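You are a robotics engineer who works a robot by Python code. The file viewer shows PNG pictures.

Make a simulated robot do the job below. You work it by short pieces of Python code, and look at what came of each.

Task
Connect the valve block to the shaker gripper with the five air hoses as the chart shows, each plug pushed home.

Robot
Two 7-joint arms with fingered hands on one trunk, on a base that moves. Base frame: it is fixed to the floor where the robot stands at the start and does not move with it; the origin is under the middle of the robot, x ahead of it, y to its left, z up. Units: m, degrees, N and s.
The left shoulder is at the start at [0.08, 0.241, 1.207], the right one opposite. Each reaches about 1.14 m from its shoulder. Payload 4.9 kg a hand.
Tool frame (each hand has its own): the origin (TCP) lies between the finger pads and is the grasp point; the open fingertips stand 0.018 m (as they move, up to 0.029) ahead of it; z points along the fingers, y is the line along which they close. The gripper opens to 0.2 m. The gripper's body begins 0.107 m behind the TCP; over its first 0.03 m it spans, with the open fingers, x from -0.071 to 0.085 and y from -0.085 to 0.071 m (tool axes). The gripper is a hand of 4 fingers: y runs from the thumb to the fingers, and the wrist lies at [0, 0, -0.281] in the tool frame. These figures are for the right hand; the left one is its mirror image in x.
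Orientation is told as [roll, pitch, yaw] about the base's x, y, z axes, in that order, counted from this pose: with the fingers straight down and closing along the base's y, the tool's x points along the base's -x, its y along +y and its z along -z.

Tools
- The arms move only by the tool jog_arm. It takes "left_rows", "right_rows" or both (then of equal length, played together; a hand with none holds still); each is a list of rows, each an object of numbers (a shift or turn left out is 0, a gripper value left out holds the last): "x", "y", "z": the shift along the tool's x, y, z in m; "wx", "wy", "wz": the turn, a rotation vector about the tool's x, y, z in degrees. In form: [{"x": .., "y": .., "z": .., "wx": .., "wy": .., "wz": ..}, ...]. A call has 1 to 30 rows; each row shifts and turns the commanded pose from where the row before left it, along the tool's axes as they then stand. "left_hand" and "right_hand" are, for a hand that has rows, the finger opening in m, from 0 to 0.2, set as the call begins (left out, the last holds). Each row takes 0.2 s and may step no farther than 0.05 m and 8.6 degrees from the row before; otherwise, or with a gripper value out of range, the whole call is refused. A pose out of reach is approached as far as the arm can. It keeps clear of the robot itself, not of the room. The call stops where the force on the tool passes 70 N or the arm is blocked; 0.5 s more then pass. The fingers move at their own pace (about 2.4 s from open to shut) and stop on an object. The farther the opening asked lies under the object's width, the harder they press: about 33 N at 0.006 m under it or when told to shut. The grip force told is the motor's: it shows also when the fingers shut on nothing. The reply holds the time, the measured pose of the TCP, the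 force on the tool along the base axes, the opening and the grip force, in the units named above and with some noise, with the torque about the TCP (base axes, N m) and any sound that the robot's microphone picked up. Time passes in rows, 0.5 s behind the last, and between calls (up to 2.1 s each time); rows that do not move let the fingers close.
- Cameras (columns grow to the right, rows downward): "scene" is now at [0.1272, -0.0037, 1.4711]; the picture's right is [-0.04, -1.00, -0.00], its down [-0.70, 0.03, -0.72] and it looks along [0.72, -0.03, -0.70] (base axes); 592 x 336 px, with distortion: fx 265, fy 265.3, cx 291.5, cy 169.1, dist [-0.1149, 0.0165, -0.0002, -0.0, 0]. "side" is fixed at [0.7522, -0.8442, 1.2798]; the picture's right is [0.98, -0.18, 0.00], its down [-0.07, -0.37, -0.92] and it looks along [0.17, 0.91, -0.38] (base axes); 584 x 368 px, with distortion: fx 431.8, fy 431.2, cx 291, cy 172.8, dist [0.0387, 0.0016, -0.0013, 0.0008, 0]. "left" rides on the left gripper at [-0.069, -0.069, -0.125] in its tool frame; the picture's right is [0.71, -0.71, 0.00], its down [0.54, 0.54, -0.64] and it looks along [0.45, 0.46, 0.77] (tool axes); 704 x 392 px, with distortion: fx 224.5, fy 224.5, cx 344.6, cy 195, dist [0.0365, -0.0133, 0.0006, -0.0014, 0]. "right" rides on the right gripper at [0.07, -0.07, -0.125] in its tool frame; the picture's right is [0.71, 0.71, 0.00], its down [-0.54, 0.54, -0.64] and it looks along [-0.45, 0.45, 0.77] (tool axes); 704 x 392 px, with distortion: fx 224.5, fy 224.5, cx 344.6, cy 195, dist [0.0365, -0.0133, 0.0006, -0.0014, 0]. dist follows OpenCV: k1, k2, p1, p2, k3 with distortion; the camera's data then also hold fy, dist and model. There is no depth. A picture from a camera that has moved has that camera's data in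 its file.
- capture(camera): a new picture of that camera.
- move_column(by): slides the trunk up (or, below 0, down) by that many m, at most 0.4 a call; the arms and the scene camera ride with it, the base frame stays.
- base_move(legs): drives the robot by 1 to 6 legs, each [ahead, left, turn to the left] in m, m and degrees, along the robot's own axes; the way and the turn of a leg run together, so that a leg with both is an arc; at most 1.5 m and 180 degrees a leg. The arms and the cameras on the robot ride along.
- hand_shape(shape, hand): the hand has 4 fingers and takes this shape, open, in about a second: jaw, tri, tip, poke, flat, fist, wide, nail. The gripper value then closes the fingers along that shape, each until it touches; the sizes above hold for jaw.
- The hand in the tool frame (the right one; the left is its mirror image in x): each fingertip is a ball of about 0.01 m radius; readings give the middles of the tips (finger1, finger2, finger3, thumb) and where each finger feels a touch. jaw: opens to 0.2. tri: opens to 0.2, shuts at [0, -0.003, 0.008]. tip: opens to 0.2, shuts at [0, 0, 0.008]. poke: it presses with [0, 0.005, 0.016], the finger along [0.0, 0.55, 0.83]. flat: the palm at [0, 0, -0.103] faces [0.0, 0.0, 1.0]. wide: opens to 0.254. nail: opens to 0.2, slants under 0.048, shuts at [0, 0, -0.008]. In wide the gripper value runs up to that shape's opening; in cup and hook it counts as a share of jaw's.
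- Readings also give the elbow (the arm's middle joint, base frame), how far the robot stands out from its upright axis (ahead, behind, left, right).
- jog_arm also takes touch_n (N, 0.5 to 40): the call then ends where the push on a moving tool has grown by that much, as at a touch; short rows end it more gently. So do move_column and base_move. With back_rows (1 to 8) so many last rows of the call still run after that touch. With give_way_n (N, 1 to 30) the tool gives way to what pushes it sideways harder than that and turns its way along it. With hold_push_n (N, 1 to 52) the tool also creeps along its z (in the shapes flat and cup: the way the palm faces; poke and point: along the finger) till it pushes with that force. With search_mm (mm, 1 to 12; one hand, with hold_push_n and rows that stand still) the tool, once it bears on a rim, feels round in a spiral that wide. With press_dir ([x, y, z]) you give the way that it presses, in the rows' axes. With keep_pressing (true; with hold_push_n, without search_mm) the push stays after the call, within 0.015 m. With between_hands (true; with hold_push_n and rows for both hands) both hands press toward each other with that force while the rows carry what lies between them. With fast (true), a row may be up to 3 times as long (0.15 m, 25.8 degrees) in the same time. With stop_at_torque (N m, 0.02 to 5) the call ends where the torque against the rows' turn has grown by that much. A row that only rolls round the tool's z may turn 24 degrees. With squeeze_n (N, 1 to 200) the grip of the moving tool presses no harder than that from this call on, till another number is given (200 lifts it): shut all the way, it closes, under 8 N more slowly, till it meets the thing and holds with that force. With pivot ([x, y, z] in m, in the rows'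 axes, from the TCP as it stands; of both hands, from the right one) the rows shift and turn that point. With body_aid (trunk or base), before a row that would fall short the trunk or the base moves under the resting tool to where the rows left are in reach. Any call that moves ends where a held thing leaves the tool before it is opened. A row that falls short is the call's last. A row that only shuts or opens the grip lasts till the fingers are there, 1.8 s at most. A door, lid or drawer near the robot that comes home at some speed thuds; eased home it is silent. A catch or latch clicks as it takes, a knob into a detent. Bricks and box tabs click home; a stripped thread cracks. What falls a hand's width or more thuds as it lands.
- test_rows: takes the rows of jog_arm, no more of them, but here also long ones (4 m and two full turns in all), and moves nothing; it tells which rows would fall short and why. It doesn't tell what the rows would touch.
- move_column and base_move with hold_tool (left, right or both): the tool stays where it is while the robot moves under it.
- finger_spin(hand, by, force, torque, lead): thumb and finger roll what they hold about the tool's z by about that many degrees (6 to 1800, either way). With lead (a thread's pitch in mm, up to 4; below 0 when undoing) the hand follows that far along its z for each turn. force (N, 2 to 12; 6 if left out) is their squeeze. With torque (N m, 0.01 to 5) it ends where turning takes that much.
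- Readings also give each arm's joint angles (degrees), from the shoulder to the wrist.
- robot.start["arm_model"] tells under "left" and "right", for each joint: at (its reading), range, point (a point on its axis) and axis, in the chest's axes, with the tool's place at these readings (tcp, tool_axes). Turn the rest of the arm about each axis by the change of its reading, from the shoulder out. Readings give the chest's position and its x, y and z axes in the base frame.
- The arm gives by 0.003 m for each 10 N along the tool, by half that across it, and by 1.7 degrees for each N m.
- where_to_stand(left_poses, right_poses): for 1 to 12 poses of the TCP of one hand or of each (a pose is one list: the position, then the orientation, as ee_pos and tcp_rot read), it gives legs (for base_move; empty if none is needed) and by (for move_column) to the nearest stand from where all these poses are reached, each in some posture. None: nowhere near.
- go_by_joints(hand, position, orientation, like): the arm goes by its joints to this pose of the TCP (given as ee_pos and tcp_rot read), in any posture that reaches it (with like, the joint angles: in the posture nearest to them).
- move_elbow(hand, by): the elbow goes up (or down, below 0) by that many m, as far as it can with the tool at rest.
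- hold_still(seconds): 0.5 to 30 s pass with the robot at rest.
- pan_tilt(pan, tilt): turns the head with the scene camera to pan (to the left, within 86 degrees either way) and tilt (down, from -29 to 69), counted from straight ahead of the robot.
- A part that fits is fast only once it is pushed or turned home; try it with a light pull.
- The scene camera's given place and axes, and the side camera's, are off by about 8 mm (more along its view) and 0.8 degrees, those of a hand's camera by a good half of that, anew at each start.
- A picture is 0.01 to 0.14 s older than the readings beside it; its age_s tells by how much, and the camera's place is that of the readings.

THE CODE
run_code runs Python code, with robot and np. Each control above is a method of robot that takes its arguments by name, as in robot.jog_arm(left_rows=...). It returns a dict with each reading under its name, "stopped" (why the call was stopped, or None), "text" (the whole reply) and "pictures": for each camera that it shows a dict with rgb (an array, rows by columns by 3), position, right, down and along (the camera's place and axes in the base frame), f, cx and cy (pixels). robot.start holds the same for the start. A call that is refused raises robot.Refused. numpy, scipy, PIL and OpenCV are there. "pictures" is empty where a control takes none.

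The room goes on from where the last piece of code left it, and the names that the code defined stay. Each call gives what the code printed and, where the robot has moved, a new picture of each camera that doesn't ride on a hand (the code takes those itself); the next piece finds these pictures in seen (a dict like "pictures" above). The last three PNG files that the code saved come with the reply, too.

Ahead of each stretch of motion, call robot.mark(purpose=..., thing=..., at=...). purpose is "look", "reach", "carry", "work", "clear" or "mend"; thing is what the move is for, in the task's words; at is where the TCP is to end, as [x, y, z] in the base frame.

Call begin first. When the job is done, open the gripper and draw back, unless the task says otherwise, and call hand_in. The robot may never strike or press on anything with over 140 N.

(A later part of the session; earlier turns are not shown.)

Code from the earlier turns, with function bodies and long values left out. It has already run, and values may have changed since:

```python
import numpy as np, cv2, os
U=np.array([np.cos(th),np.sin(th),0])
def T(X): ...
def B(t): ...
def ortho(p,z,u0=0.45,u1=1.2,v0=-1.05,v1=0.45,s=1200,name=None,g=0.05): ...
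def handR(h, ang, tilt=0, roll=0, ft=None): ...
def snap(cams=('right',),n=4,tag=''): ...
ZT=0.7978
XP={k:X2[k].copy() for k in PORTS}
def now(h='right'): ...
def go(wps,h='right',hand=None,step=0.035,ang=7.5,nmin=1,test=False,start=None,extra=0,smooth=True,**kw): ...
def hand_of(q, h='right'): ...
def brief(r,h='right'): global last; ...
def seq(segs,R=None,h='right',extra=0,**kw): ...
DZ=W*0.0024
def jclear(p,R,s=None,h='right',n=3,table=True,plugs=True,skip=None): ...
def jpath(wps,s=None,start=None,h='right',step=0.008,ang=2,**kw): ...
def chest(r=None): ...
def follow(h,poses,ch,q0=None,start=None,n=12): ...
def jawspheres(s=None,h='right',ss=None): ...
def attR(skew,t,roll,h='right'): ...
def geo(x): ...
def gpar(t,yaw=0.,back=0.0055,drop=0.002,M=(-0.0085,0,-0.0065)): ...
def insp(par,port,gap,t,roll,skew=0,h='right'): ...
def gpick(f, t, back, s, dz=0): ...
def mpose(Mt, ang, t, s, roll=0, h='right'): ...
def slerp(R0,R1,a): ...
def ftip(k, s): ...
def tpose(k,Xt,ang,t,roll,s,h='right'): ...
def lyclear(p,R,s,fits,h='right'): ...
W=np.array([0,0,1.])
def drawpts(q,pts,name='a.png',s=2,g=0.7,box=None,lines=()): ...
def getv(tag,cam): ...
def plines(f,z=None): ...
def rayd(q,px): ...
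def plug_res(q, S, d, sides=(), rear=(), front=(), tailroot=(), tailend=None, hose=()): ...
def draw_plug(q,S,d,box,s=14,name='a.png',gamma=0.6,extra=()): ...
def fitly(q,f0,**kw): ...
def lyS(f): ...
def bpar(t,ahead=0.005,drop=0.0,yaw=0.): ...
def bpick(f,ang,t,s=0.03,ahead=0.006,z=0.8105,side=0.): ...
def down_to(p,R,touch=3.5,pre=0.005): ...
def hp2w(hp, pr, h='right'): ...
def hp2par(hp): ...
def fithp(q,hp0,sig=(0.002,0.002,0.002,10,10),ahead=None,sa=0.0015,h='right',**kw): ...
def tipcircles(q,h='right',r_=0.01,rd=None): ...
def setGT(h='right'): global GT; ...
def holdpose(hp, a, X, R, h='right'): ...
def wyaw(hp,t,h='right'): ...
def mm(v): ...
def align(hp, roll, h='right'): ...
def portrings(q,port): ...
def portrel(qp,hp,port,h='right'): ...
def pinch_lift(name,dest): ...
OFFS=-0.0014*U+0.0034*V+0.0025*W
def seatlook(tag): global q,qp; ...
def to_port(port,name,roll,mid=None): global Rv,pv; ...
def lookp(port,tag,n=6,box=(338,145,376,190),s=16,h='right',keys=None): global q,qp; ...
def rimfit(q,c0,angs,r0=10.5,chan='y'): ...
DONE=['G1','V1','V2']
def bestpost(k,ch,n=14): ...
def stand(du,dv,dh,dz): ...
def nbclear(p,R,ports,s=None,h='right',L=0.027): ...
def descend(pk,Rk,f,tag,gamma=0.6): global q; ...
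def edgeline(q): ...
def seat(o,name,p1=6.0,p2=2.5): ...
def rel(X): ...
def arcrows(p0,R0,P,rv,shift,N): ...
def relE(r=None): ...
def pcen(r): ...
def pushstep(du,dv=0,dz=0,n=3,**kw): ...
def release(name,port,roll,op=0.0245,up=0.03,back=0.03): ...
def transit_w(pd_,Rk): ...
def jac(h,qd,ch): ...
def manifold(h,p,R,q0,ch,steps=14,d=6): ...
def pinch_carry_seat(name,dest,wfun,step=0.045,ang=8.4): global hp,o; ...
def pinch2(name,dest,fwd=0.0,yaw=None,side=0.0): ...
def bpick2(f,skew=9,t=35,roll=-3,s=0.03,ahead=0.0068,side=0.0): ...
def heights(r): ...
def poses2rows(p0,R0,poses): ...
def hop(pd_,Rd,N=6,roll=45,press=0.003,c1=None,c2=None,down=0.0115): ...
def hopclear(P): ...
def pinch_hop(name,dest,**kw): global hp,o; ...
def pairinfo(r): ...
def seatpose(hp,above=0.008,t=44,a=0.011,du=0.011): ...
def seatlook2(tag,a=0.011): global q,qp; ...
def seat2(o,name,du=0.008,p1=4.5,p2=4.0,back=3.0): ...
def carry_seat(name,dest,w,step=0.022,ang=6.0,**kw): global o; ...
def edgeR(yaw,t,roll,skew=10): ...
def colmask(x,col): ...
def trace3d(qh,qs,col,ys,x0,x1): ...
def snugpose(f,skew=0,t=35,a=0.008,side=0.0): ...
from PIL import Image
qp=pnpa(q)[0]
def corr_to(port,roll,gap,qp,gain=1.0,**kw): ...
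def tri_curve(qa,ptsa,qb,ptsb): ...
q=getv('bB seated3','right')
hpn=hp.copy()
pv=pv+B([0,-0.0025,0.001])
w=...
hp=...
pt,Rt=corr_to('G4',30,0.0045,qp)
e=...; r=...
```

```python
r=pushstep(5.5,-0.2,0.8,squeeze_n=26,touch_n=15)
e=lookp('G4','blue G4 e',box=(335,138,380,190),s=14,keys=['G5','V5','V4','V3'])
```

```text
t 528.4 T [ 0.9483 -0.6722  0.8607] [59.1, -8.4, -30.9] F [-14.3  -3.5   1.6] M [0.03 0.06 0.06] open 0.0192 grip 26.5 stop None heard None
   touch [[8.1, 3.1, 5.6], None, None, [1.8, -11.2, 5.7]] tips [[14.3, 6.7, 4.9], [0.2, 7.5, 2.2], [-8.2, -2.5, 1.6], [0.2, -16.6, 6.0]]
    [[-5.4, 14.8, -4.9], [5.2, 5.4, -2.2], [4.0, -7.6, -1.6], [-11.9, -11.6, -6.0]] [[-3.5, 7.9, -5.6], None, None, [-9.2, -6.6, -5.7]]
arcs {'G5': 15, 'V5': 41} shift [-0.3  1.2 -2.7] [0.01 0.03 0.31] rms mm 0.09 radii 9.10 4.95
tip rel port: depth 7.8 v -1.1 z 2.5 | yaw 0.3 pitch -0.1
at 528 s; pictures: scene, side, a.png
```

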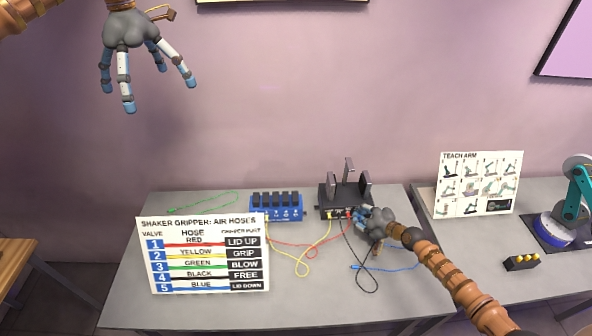

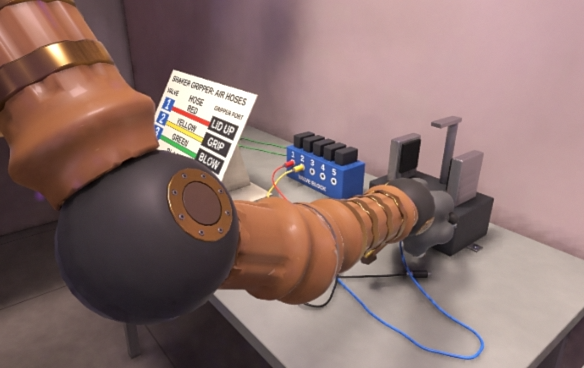

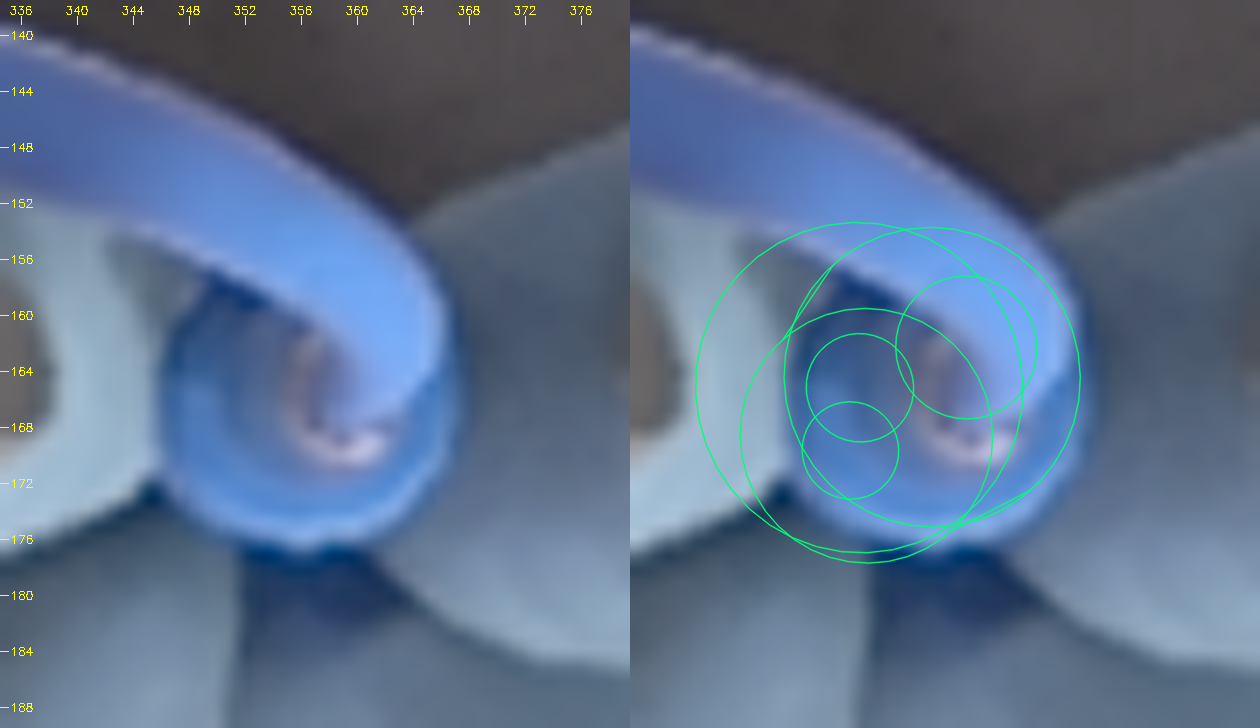

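```python
setGT()
hq=fithp(q,hp,ahead=0.009,sa=0.003,rear=[(345.8,166),(347.5,160),(348,172.8),(356.5,176.8),(363,174.3),(367.3,166)],tailend=(359.2,165.2))
e=portrel(qp,hq,'G4'); S,d=hp2w(hq,hand_of(qp)); print('shoulder rel axis',np.round(T(S-XP['G4'])*1000,1))
draw_plug(qp,S,d,(335,138,380,190),s=14,extra=portrings(qp,'G4'))
for t_,port in (('red G3 e','G3'),('red G3 f','G3')):
    q_=getv(t_,'right'); print(t_)
```

```text
hp [-16.9   2.5   3.6  -9.3 -54.3] sd [1.  0.1 1.5 2.4 1.6] | pinch ahead of shoulder 12.2, axis below tip line 1.5 | world yaw 1.5 pitch -3.3 rms 0.22
tip rel port: depth 4.9 v -1.1 z 1.6 | yaw 1.7 pitch -3.5
shoulder rel axis [-30.   -2.1   3.8]
red G3 e
red G3 f
at 528 s; pictures: a.png
```

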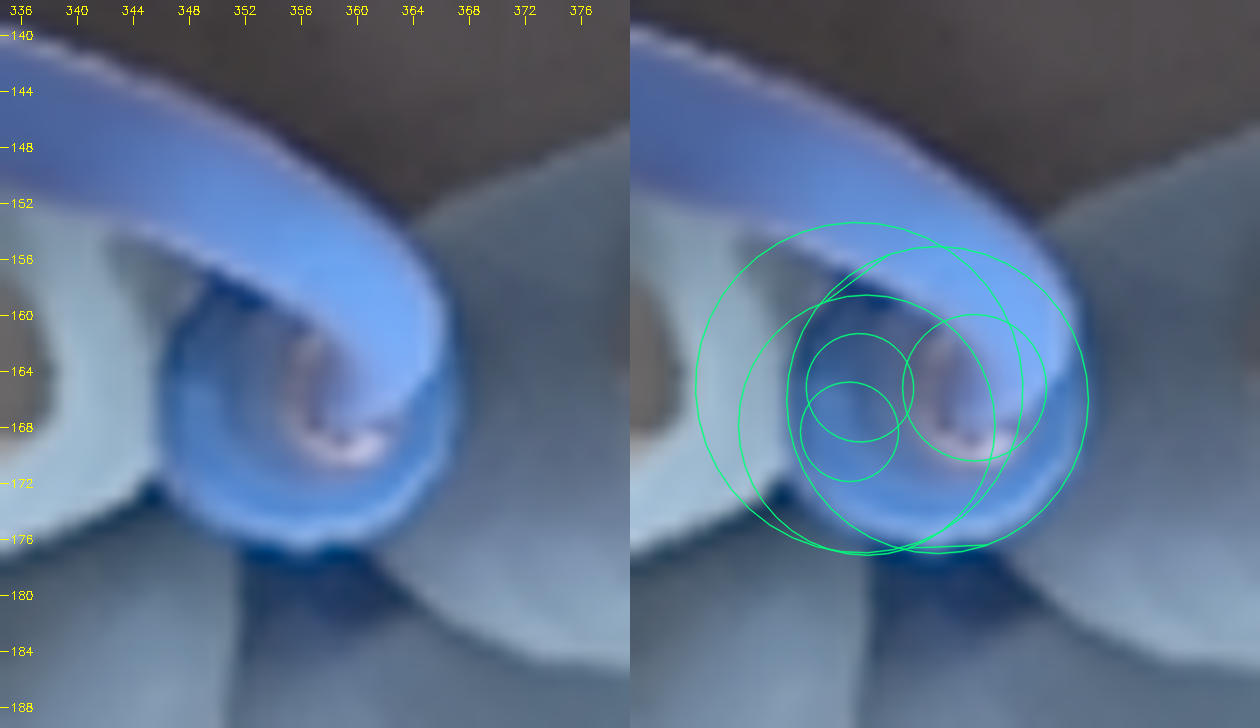

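```python
r=pushstep(-0.5,1.6,-3.0,squeeze_n=30,touch_n=15)
e=lookp('G4','blue G4 f',box=(335,138,380,190),s=14,keys=['G5','V5','V4','V3'])
```

```text
t 529.4 T [ 0.9486 -0.6722  0.8604] [59.3, -8.4, -31.1] F [-14.3  -4.9   8.3] M [ 0.02 -0.05 -0.03] open 0.0192 grip 30.1 stop None heard None
   touch [[9.3, 3.2, 4.7], None, [-4.3, -2.1, 8.6], [2.1, -11.3, 6.3]] tips [[14.3, 6.7, 4.9], [0.3, 8.5, 1.8], [-8.2, -3.8, 1.5], [0.2, -16.6, 6.0]]
    [[-5.4, 14.8, -4.9], [5.8, 6.2, -1.8], [3.1, -8.5, -1.5], [-11.9, -11.6, -6.0]] [[-4.3, 8.8, -4.7], None, [1.6, -4.5, -8.6], [-9.5, -6.5, -6.3]]
arcs {'G5': 13, 'V5': 39} shift [-0.1  2.3 -2. ] [0.   0.   0.18] rms mm 0.09 radii 9.17 4.99
tip rel port: depth 8.0 v -1.1 z 2.4 | yaw 0.1 pitch 0.2
at 529 s; pictures: scene, side, a.png
```

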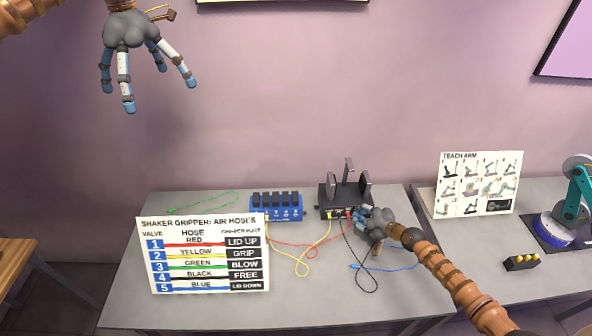

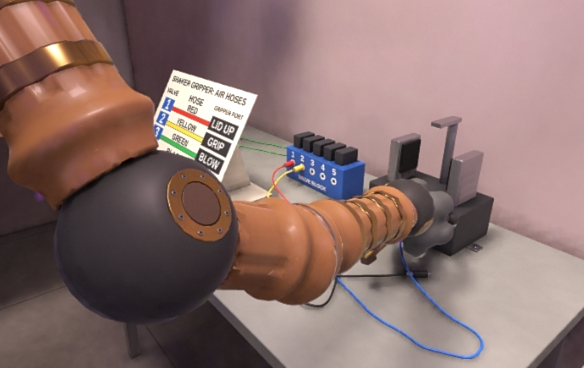

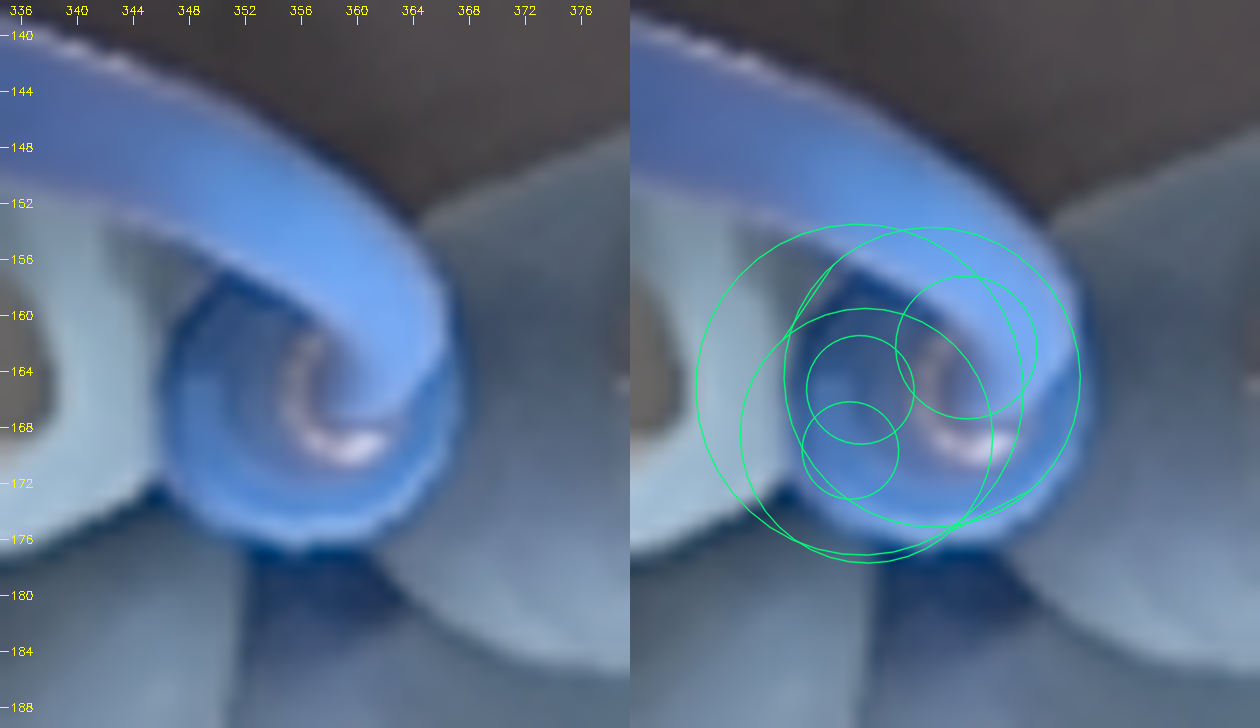

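```python
r=seq([((-1.2,-0.9,1.7),4,(0,-5.2,-3.0))],extra=1,touch_n=12); pairinfo(r)
e=lookp('G4','blue G4 g',box=(335,138,380,190),s=14,keys=['G5','V5','V4','V3'])
S,d=hp2w(hq,hand_of(qp)); print('shoulder rel axis',np.round(T(S-XP['G4'])*1000,1)); portrel(qp,hq,'G4')
```

```text
t 530.9 T [ 0.9488 -0.6714  0.8586] [64.0, -11.4, -34.7] F [-9.  -1.6  2.7] M [ 0.02 -0.01  0.  ] open 0.0192 grip 30.3 stop None heard None
   touch [[8.5, 3.6, 4.2], None, None, [2.7, -11.2, 6.2]] tips [[13.7, 6.9, 4.6], [-0.4, 7.8, 1.5], [-8.2, -3.8, 1.5], [0.2, -16.6, 6.0]]
[[-4.8, 14.6, -4.6], [5.8, 5.2, -1.5], [3.1, -8.5, -1.5], [-11.9, -11.6, -6.0]] [[-3.5, 8.6, -4.2], None, None, [-9.8, -6.0, -6.2]] pair 27.1
arcs {'G5': 15} shift [ 0.6  1.5 -3.2] [ 0.01 -0.    0.  ] rms mm 0.06 radii 9.02 5.20
tip rel port: depth 10.8 v -1.7 z 3.0 | yaw -2.9 pitch 5.6
shoulder rel axis [-27.   -0.6   0.5]
tip rel port: depth 8.0 v -1.5 z 1.9 | yaw -1.4 pitch 2.2
at 531 s; pictures: scene, side, a.png
```

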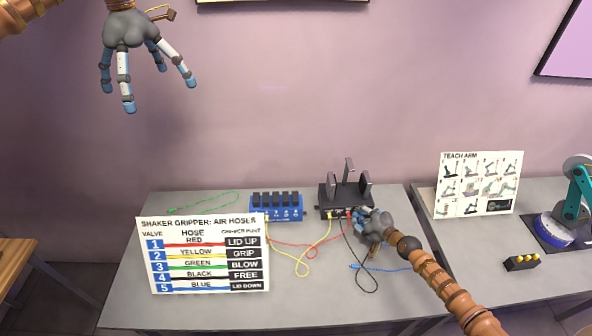

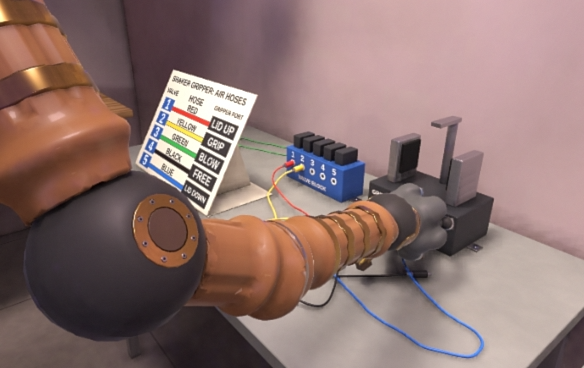

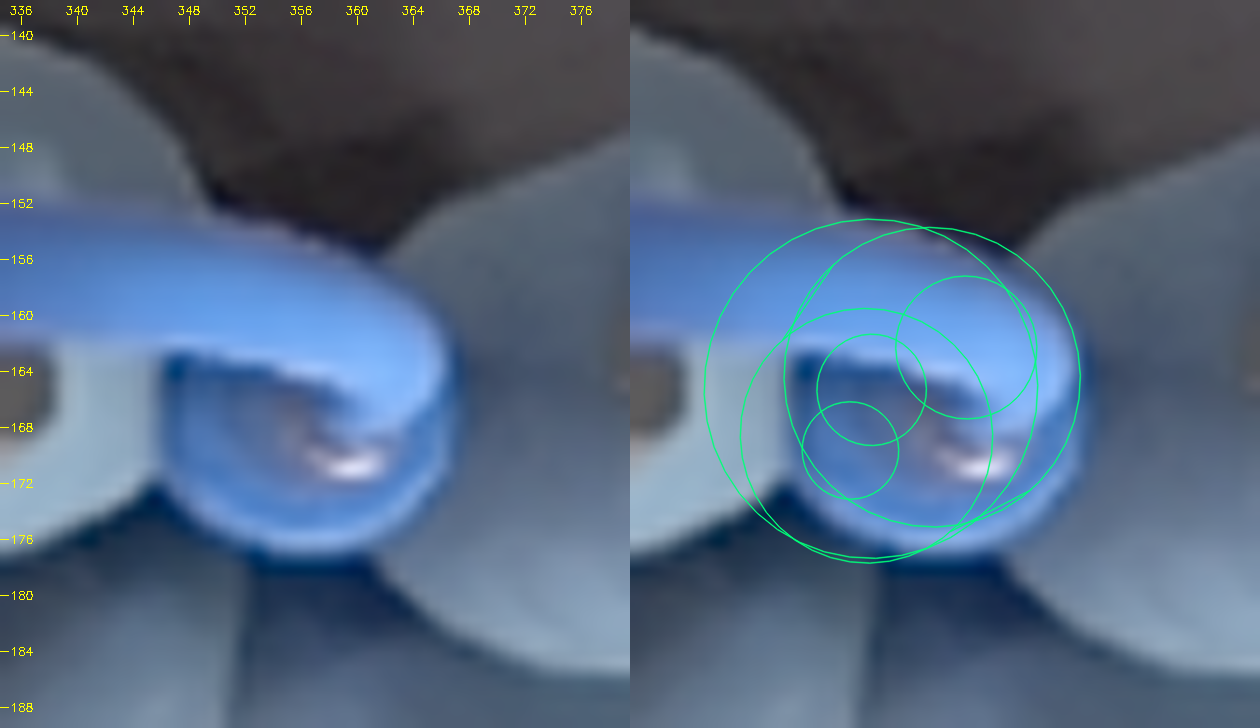

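```python
r=pushstep(3.5,0,0.5,squeeze_n=30,touch_n=14)
e=lookp('G4','blue G4 h',box=(335,138,380,190),s=14,keys=['G5','V5','V4','V3'])
S,d=hp2w(hq,hand_of(qp)); print('shoulder rel axis',np.round(T(S-XP['G4'])*1000,1))
```

```text
t 531.9 T [ 0.9494 -0.6713  0.8589] [63.8, -11.3, -34.8] F [-14.9  -3.6   1.2] M [-0.02 -0.06  0.04] open 0.0189 grip 29.8 stop None heard None
   touch [[8.8, 2.8, 3.9], None, None, [1.6, -10.5, 6.6]] tips [[13.7, 6.9, 4.6], [0.2, 7.7, 1.7], [-8.2, -3.8, 1.5], [0.2, -16.6, 6.0]]
    [[-4.8, 14.6, -4.6], [5.3, 5.6, -1.7], [3.1, -8.5, -1.5], [-11.9, -11.6, -6.0]] [[-4.2, 8.2, -3.9], None, None, [-8.6, -6.3, -6.6]]
arcs {'G5': 13} shift [ 0.6  2.9 -2.7] [0.01 0.01 0.  ] rms mm 0.03 radii 9.00 5.17
tip rel port: depth 10.2 v -1.4 z 3.3 | yaw -2.8 pitch 5.4
shoulder rel axis [-27.6  -0.4   1. ]
at 532 s; pictures: scene, side, a.png
```

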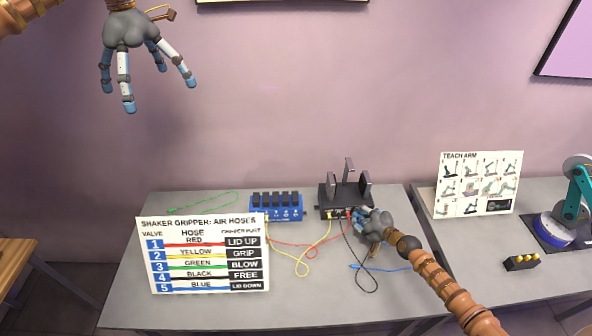

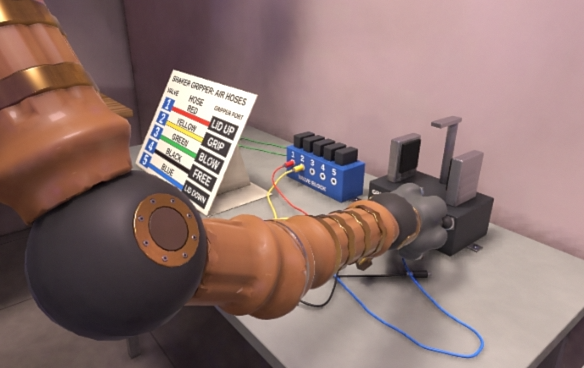

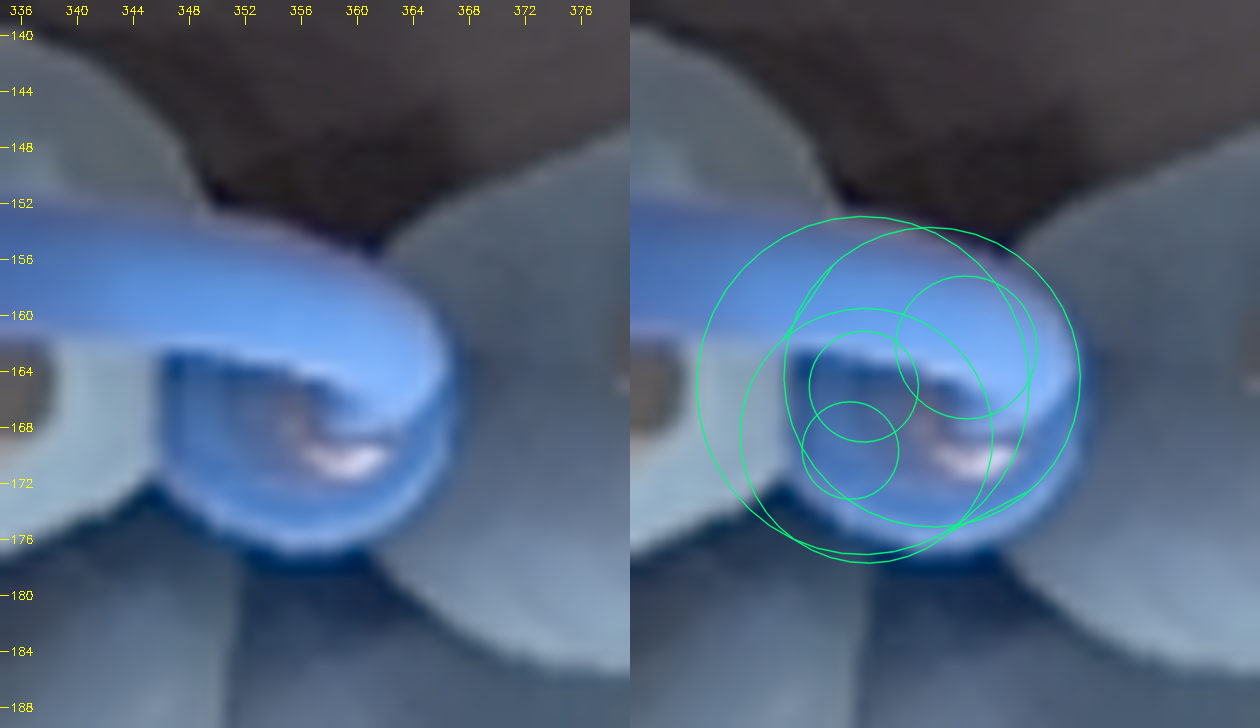

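```python
pm,Rm=hand_of(qp); print(T(pm),T(now('right')[0]),jclear(pm+OFFS*0,Rm,None,n=4))
S,N=jawspheres(None,'right'); P=T(S[:,:3]@Rm.T+pm)
for nm in ('UL2','UR2','UL1','UR1','LL2','LR2'):
    i=[k for k,n_ in enumerate(N) if n_==nm]; j=i[int(np.argmax(P[i,0]+S[i,3]))]; print(nm,np.round((P[j]-T(XP['G4']))*1000,1),'r',S[j,3],'gap %.1f'%((T(XP['G4'])[0]-P[j,0]-S[j,3])*1000))
print(last['text'])
rr=robot.capture(camera='side'); print({k:v for k,v in rr.items() if k!='pictures'})
Image.fromarray(cv2.resize(q['rgb'],None,fx=2,fy=2,interpolation=cv2.INTER_CUBIC)).save('b.png')
```

```text
[ 0.948  -0.6754  0.8574] [ 0.9468 -0.6724  0.8592] [(0.7, 'base', 'UR2'), (9.1, 'plugG3', 'LL1'), (12.4, 'table', 'LR0'), (42.4, 'jawR', 'UR1')]
UL2 [-11.   -4.   16.5] r 0.0103 gap 0.7
UR2 [-11.  -15.1   9.6] r 0.0103 gap 0.7
UL1 [-15.   -0.7  40.1] r 0.0103 gap 4.7
UR1 [-12.  -36.6  19.9] r 0.0103 gap 1.7
LL2 [-15.3   8.9  11.8] r 0.0103 gap 5.0
LR2 [-15.6 -11.4  -6.3] r 0.0103 gap 5.3
time_s: 531.9
left_ee_pos: [0.8258, 0.4241, 1.4594]
left_tcp_rot: [0.0, 0.1, 28.6]
left_force: [-0.1, -0.9, 0.1]
left_moment: [-0.01, 0.0, 0.01]
left_opening: 0.1999
left_gripper_force: 0.2
left_shape: jaw
left_fingertips: [[-0.1101, 0.0001, 0.0074], [-0.0005, 0.1102, 0.0073], [0.1102, -0.0002, 0.0078], [0.0007, -0.1093, 0.0078]]
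left_joint angles: [45.9, 106.3, -78.2, 75.8, -76.7, 105.0, -56.6]
left_elbow: [0.4244, 0.4158, 1.6258]
right_ee_pos: [1.1544, -0.139, 0.8589]
right_tcp_rot: [63.8, -11.3, -34.8]
right_force: [-11.4, -10.2, 1.2]
right_moment: [0.01, -0.06, 0.04]
right_opening: 0.0189
right_gripper_force: 29.8
right_shape: jaw
right_fingertips: [[0.0137, 0.0069, 0.0046], [0.0002, 0.0077, 0.0017], [-0.0082, -0.0038, 0.0015], [0.0002, -0.0166, 0.006]]
right_touch: [[0.0088, 0.0028, 0.0039], -, -, [0.0016, -0.0105, 0.0066]]
right_joint angles: [80.7, 35.2, -102.8, 80.6, 65.8, -12.2, -45.2]
right_elbow: [0.6847, -0.5814, 1.123]
right joints allow a turn about the tool's z of: [250.0, -310.0]
trunk travel left (down, up): [-0.511, 0.329]
robot x, y, heading: [0.3139, -0.2329, 28.6]
stands out: [0.885, 0.3, 0.597, 0.568]
chest position: [0.3191, -0.2346, 1.4928]
chest axes: [[0.8782, 0.4783, -0.0028], [-0.4783, 0.8782, 0.0003], [0.0026, 0.0011, 1.0]]
head pan, tilt: [-2.1, 43.8]
{'stopped': None, 'text': 'taken', 'taken': ''}
at 532 s; pictures: b.png
```

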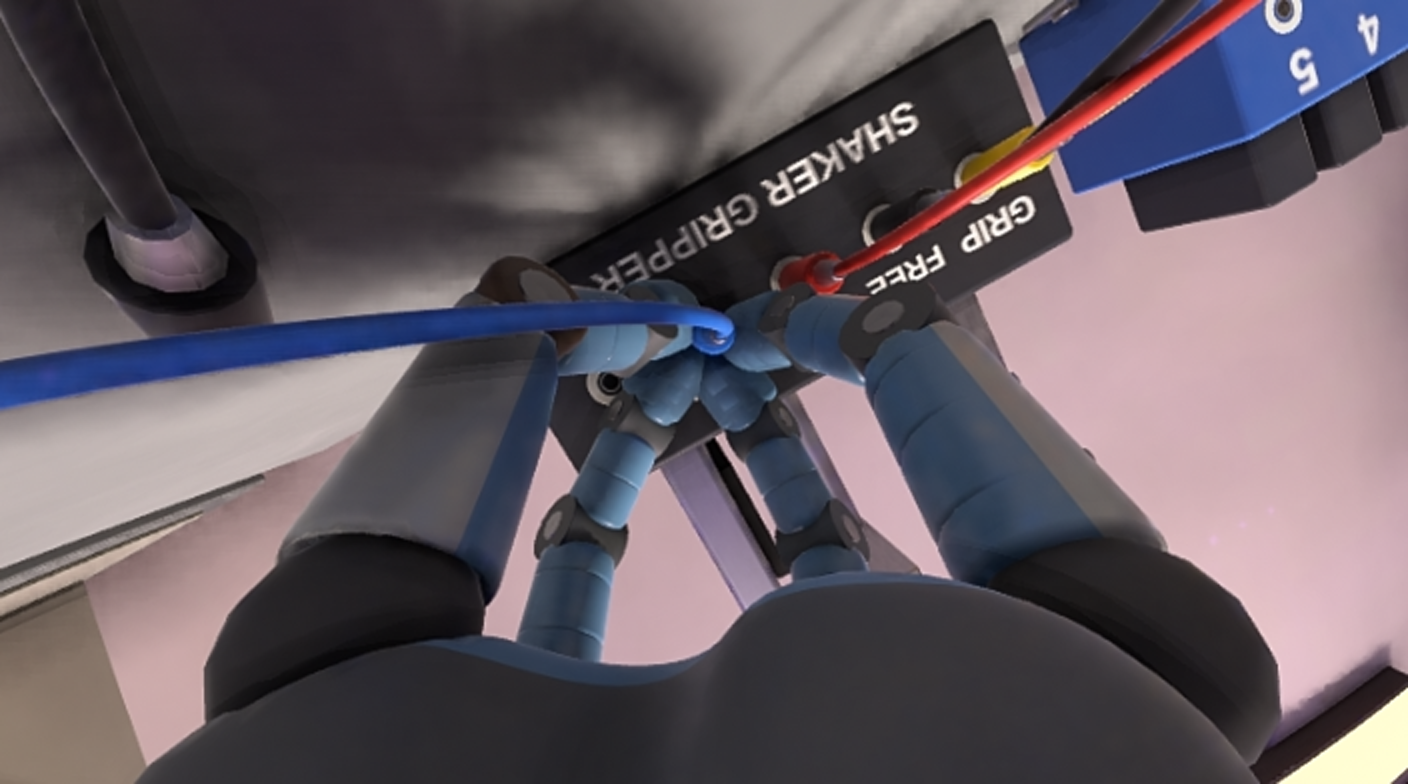

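```python
r=seq([((0.8,0,0.2),4,(-1.5,-5.2,-3.0))],extra=1,touch_n=10); pairinfo(r)
e=lookp('G4','blue G4 i',box=(335,138,380,190),s=14,keys=['G5','V5','V4','V3'])
S,d=hp2w(hq,hand_of(qp)); print('shoulder rel axis',np.round(T(S-XP['G4'])*1000,1))
```

```text
t 533.1 T [ 0.9493 -0.6703  0.8588] [67.8, -14.5, -38.6] F [-15.3  -1.8  -0.7] M [-0.02  0.1   0.04] open 0.0189 grip 30.2 stop None heard snap
   touch [[9.0, 3.9, 4.1], None, None, [1.9, -11.4, 6.0]] tips [[13.7, 6.9, 4.6], [0.2, 6.6, 2.1], [-6.7, -4.4, 2.3], [0.2, -16.6, 6.0]]
[[-4.8, 14.6, -4.6], [4.5, 4.8, -2.1], [1.6, -7.8, -2.3], [-11.9, -11.6, -6.0]] [[-3.6, 9.1, -4.1], None, None, [-9.4, -6.7, -6.0]] pair 27.1
no arcs
tip rel port: depth 11.5 v -4.6 z 9.7 | yaw -5.7 pitch 10.6
shoulder rel axis [-25.7  -1.6   3.9]
at 533 s; pictures: scene, side, a.png
```

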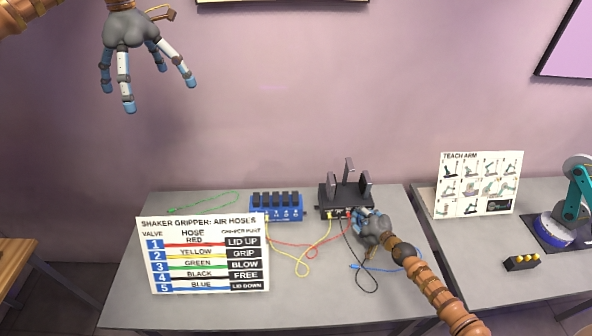

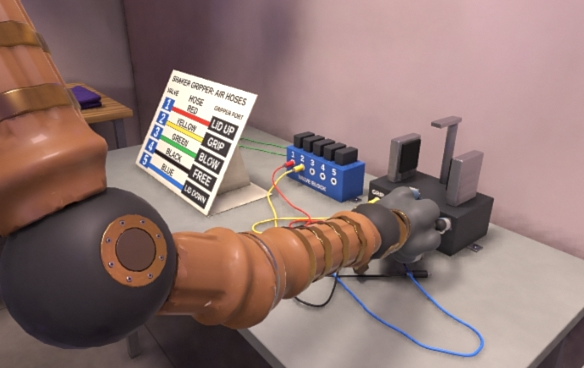

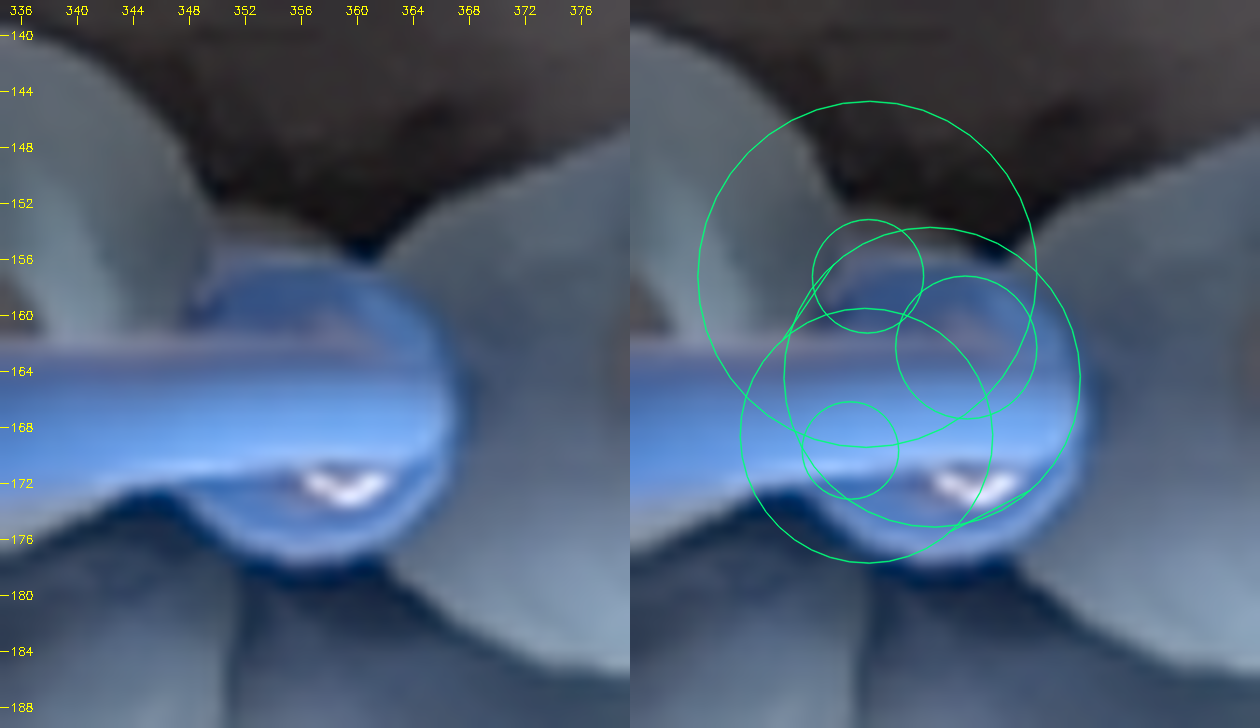

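```python
r=pushstep(-9.5,-0.5,0)
Fu=T(np.array(r['right_force']))[0]; print('pull',Fu)
if Fu>2.5:
    DONE.append('G4'); r=release('blue','LID DOWN',28,up=0.05,back=0.035)
    snap(['right','scene','side'],4,'G4 done')
    Image.fromarray(cv2.resize(getv('G4 done','right')['rgb'],None,fx=2,fy=2,interpolation=cv2.INTER_CUBIC)).save('b.png')
    a=ortho(getv('G4 done','side'),ZT+0.005,0.56,1.0,-0.98,-0.40,1600); b=ortho(getv('G4 done','scene'),ZT+0.005,0.56,1.0,-0.98,-0.40,1600)
    Image.fromarray(np.hstack([a,b])).save('a.png')
```

```text
t 534.0 T [ 0.9487 -0.6707  0.8573] [68.1, -14.9, -38.8] F [ 6.3 -1.5 -1.6] M [-0.02 -0.02 -0.07] open 0.0193 grip 30.4 stop None heard None
   touch [[7.3, 3.9, 3.7], None, None, [1.9, -11.2, 6.0]] tips [[13.7, 6.9, 4.6], [-1.3, 8.3, 2.0], [-6.7, -4.4, 2.3], [0.2, -16.6, 6.0]]
    [[-4.8, 14.6, -4.6], [6.8, 4.9, -2.0], [1.6, -7.8, -2.3], [-11.9, -11.6, -6.0]] [[-2.4, 7.9, -3.7], None, None, [-9.3, -6.6, -6.0]]
pull 6.262382307192491
t 537.1 T [ 0.9089 -0.6922  0.9016] [68.1, -14.7, -38.8] F [0.2 0.4 0.3] M [-0.02 -0.01 -0.02] open 0.0235 grip 0.0 stop None heard None
   touch [] tips [[21.3, 0.0, 8.3], [0.1, 20.5, 8.0], [-22.0, -0.3, 8.2], [0.7, -22.0, 7.9]]
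at 537 s; pictures: scene, side, b.png, a.png
```

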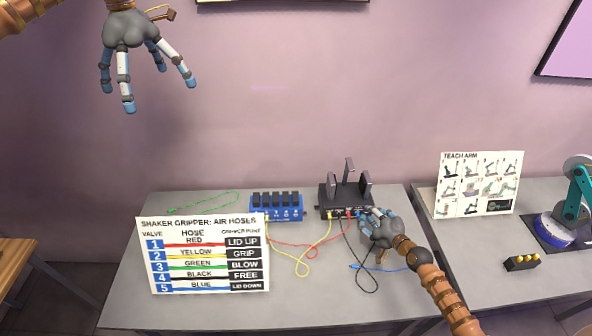

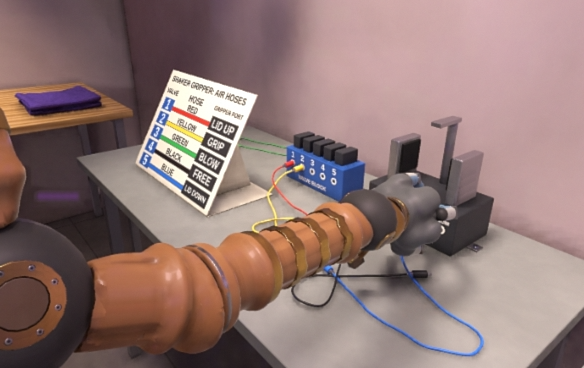

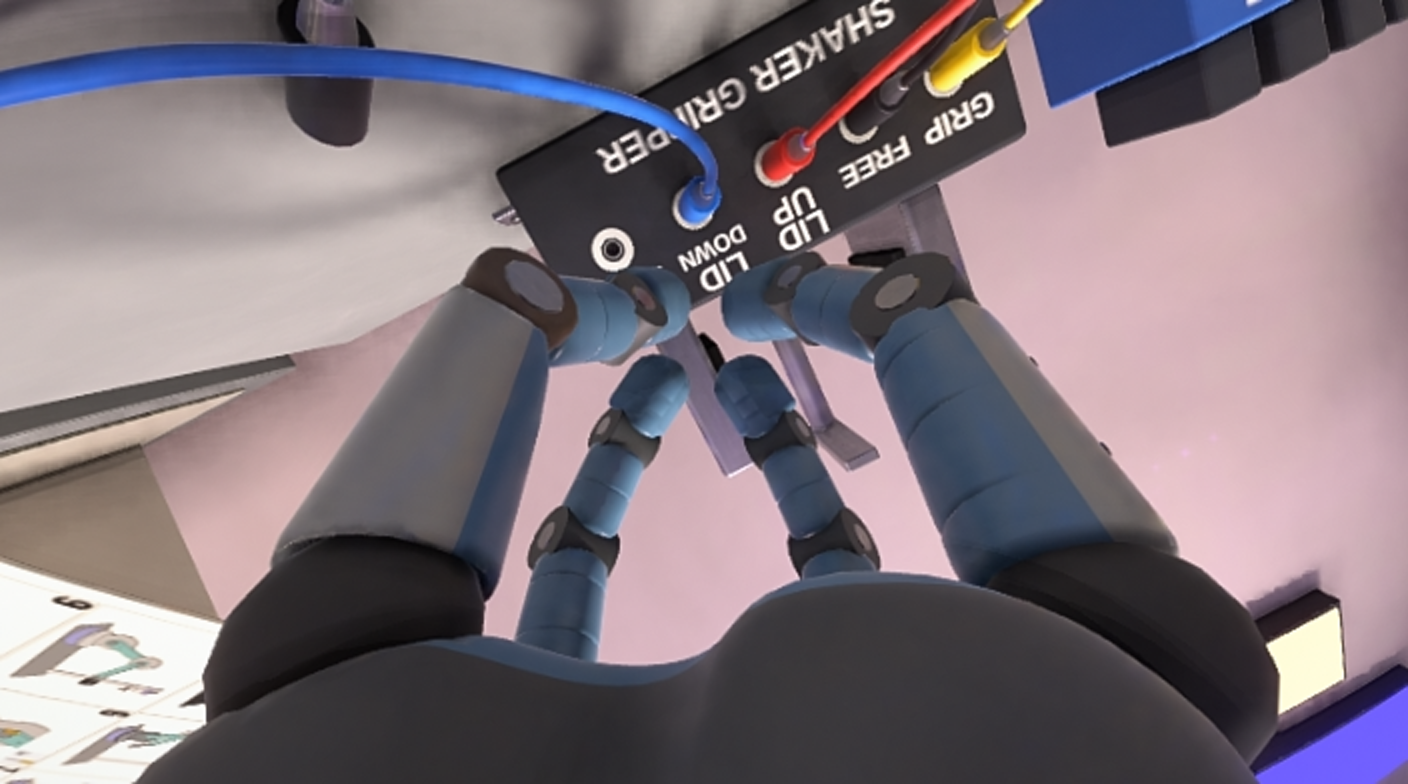

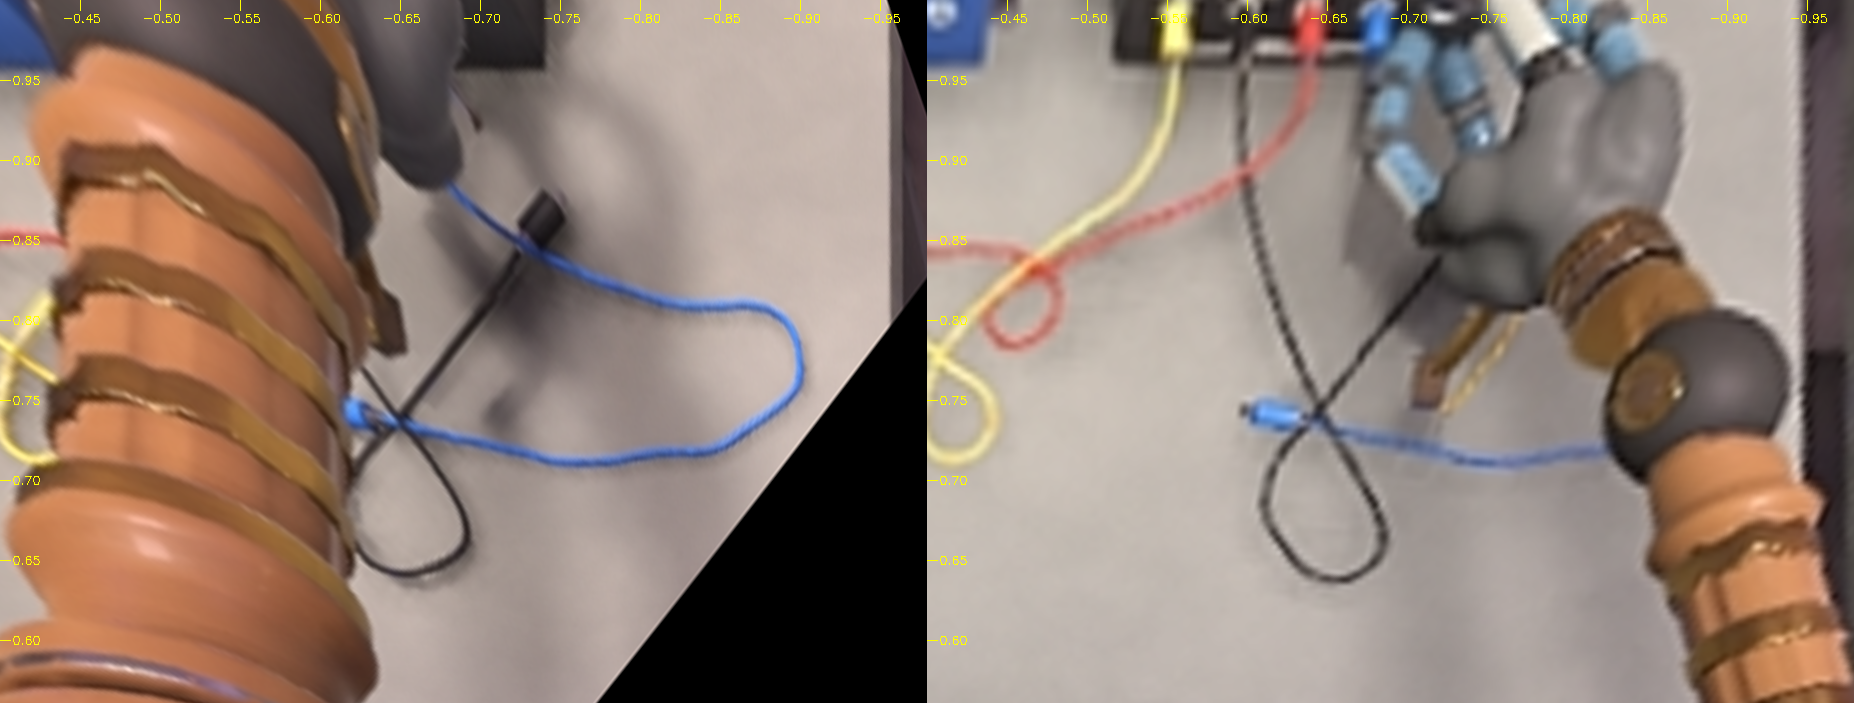

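```python
qb=getv('bB over','right'); qs=getv('G4 done','scene'); qd=getv('bB l','right')
snap(['side'],4,'tmp')
fA=(0.7356,-0.6182,82.0)
for t in (35,28,22):
    pk,Rk=bpick2(fA,skew=0,t=t,roll=0,s=0.016,ahead=0.011); pk=pk+0.004*W
    S,N=jawspheres(0.016); P=T(S[:,:3]@Rk.T+pk-DZ)
    print('tilt',t)
    for nm in ('LL2','LR2','UL2'):
        i=[k for k,n_ in enumerate(N) if n_==nm]; print('  ',nm,np.round(P[i[0]]-[0,0,ZT],4),np.round(P[i[-1]]-[0,0,ZT],4))
pk,Rk=bpick2(fA,skew=0,t=33,roll=0,s=0.016,ahead=0.011); pk=pk+0.007*W
p1,R1=now('right')
w=[(B([0.86,-0.675,0.905]),attR(22,52,14)),(B([0.775,-0.64,0.885]),handR('right',62,38)),(pk+0.016*W,Rk)]
print(jpath(w,0.02)); go(w,test=True)
for o_ in follow('right',w,chest(last)): print(o_)
```

```text
tilt 35
   LL2 [ 0.7054 -0.6382  0.0179] [ 0.7188 -0.6225  0.0123]
   LR2 [ 0.7591 -0.6457  0.0179] [ 0.7505 -0.6269  0.0123]
   UL2 [ 0.7116 -0.5942  0.049 ] [ 0.7225 -0.5965  0.0307]
tilt 28
   LL2 [ 0.7055 -0.6377  0.0204] [ 0.7188 -0.6228  0.0127]
   LR2 [ 0.7591 -0.6452  0.0204] [ 0.7505 -0.6272  0.0127]
   UL2 [ 0.7122 -0.5903  0.0458] [ 0.7227 -0.5948  0.0277]
tilt 22
   LL2 [ 0.7056 -0.637   0.0225] [ 0.7188 -0.623   0.0131]
   LR2 [ 0.7592 -0.6446  0.0225] [ 0.7505 -0.6274  0.0131]
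   UL2 [ 0.7126 -0.5873  0.0428] [ 0.7229 -0.5936  0.0251]
[(18.7, 'table', 'LL2', 1.0), (33.7, 'plugG4', 'LR2', 0.02), (34.3, 'base', 'UR2', 0.02), (49.4, 'plugG3', 'LL2', 0.02), (65.5, 'jawR', 'UR2', 0.02)]
14 every row is in reach
right fingertips at the last pose, as now bent (base frame): [[0.93, -0.205, 0.832], [0.922, -0.181, 0.849], [0.95, -0.17, 0.849], [0.96, -0.195, 0.832]]
(np.float64(0.1), 10, [90, 49, -116, 97, 66, -19, -55], [(207, 'table', 'fore'), (308, 'base', 'fore')], array([ 0.28, -0.92,  1.19]))
(np.float64(0.0), 19, [75, 69, -123, 99, 90, -31, -91], [(260, 'table', 'fore'), (290, 'jawR', 'fore')], array([ 0.39, -0.98,  1.31]))
(np.float64(0.1), 23, [69, 68, -124, 94, 96, -40, -110], [(236, 'table', 'fore'), (257, 'jawR', 'fore')], array([ 0.42, -0.96,  1.3 ]))
at 537 s; pictures: scene, side
```

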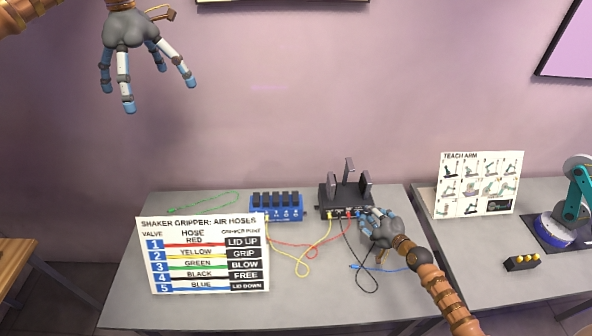

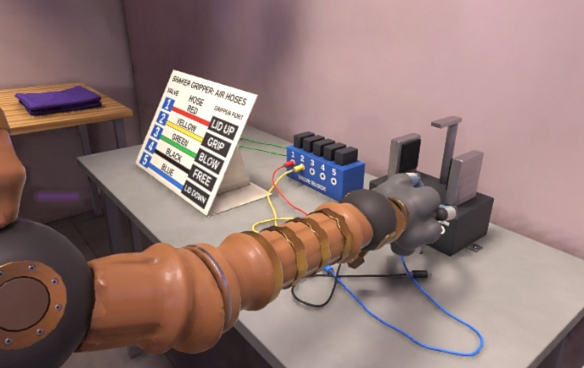

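```python
robot.mark(purpose='reach',thing='second blue hose plug',at=pk.tolist())
r=go(w,hand=0.016,step=0.03,ang=7.5)
snap(['right'],3,'bA over'); q=getv('bA over','right')
draw_plug(q,*lyS(fA),(320,90,390,165),s=10)
Image.fromarray(cv2.resize(q['rgb'],None,fx=2,fy=2,interpolation=cv2.INTER_CUBIC)).save('b.png')
```

```text
t 540.3 stop None | T [ 0.7365 -0.6151  0.8469] rpy [24.8, -22.8, 60.4] F [-0.3  0.3 -0.7] M [ 0.01  0.   -0.01] open 0.0159 grip 0.1 q [70.0, 68.0, -124.4, 95.5, 95.2, -40.0, -109.3] elb [ 0.42 -0.97  1.3 ] {"right joints allow a turn about the tool's z of": [310.0, -60.0]}
 settled [ 0.7344 -0.6163  0.848 ] err [-1.6 -0.7  1.3] [ 0.17 -0.03 -0.08]
at 540 s; pictures: scene, side, a.png, b.png
```

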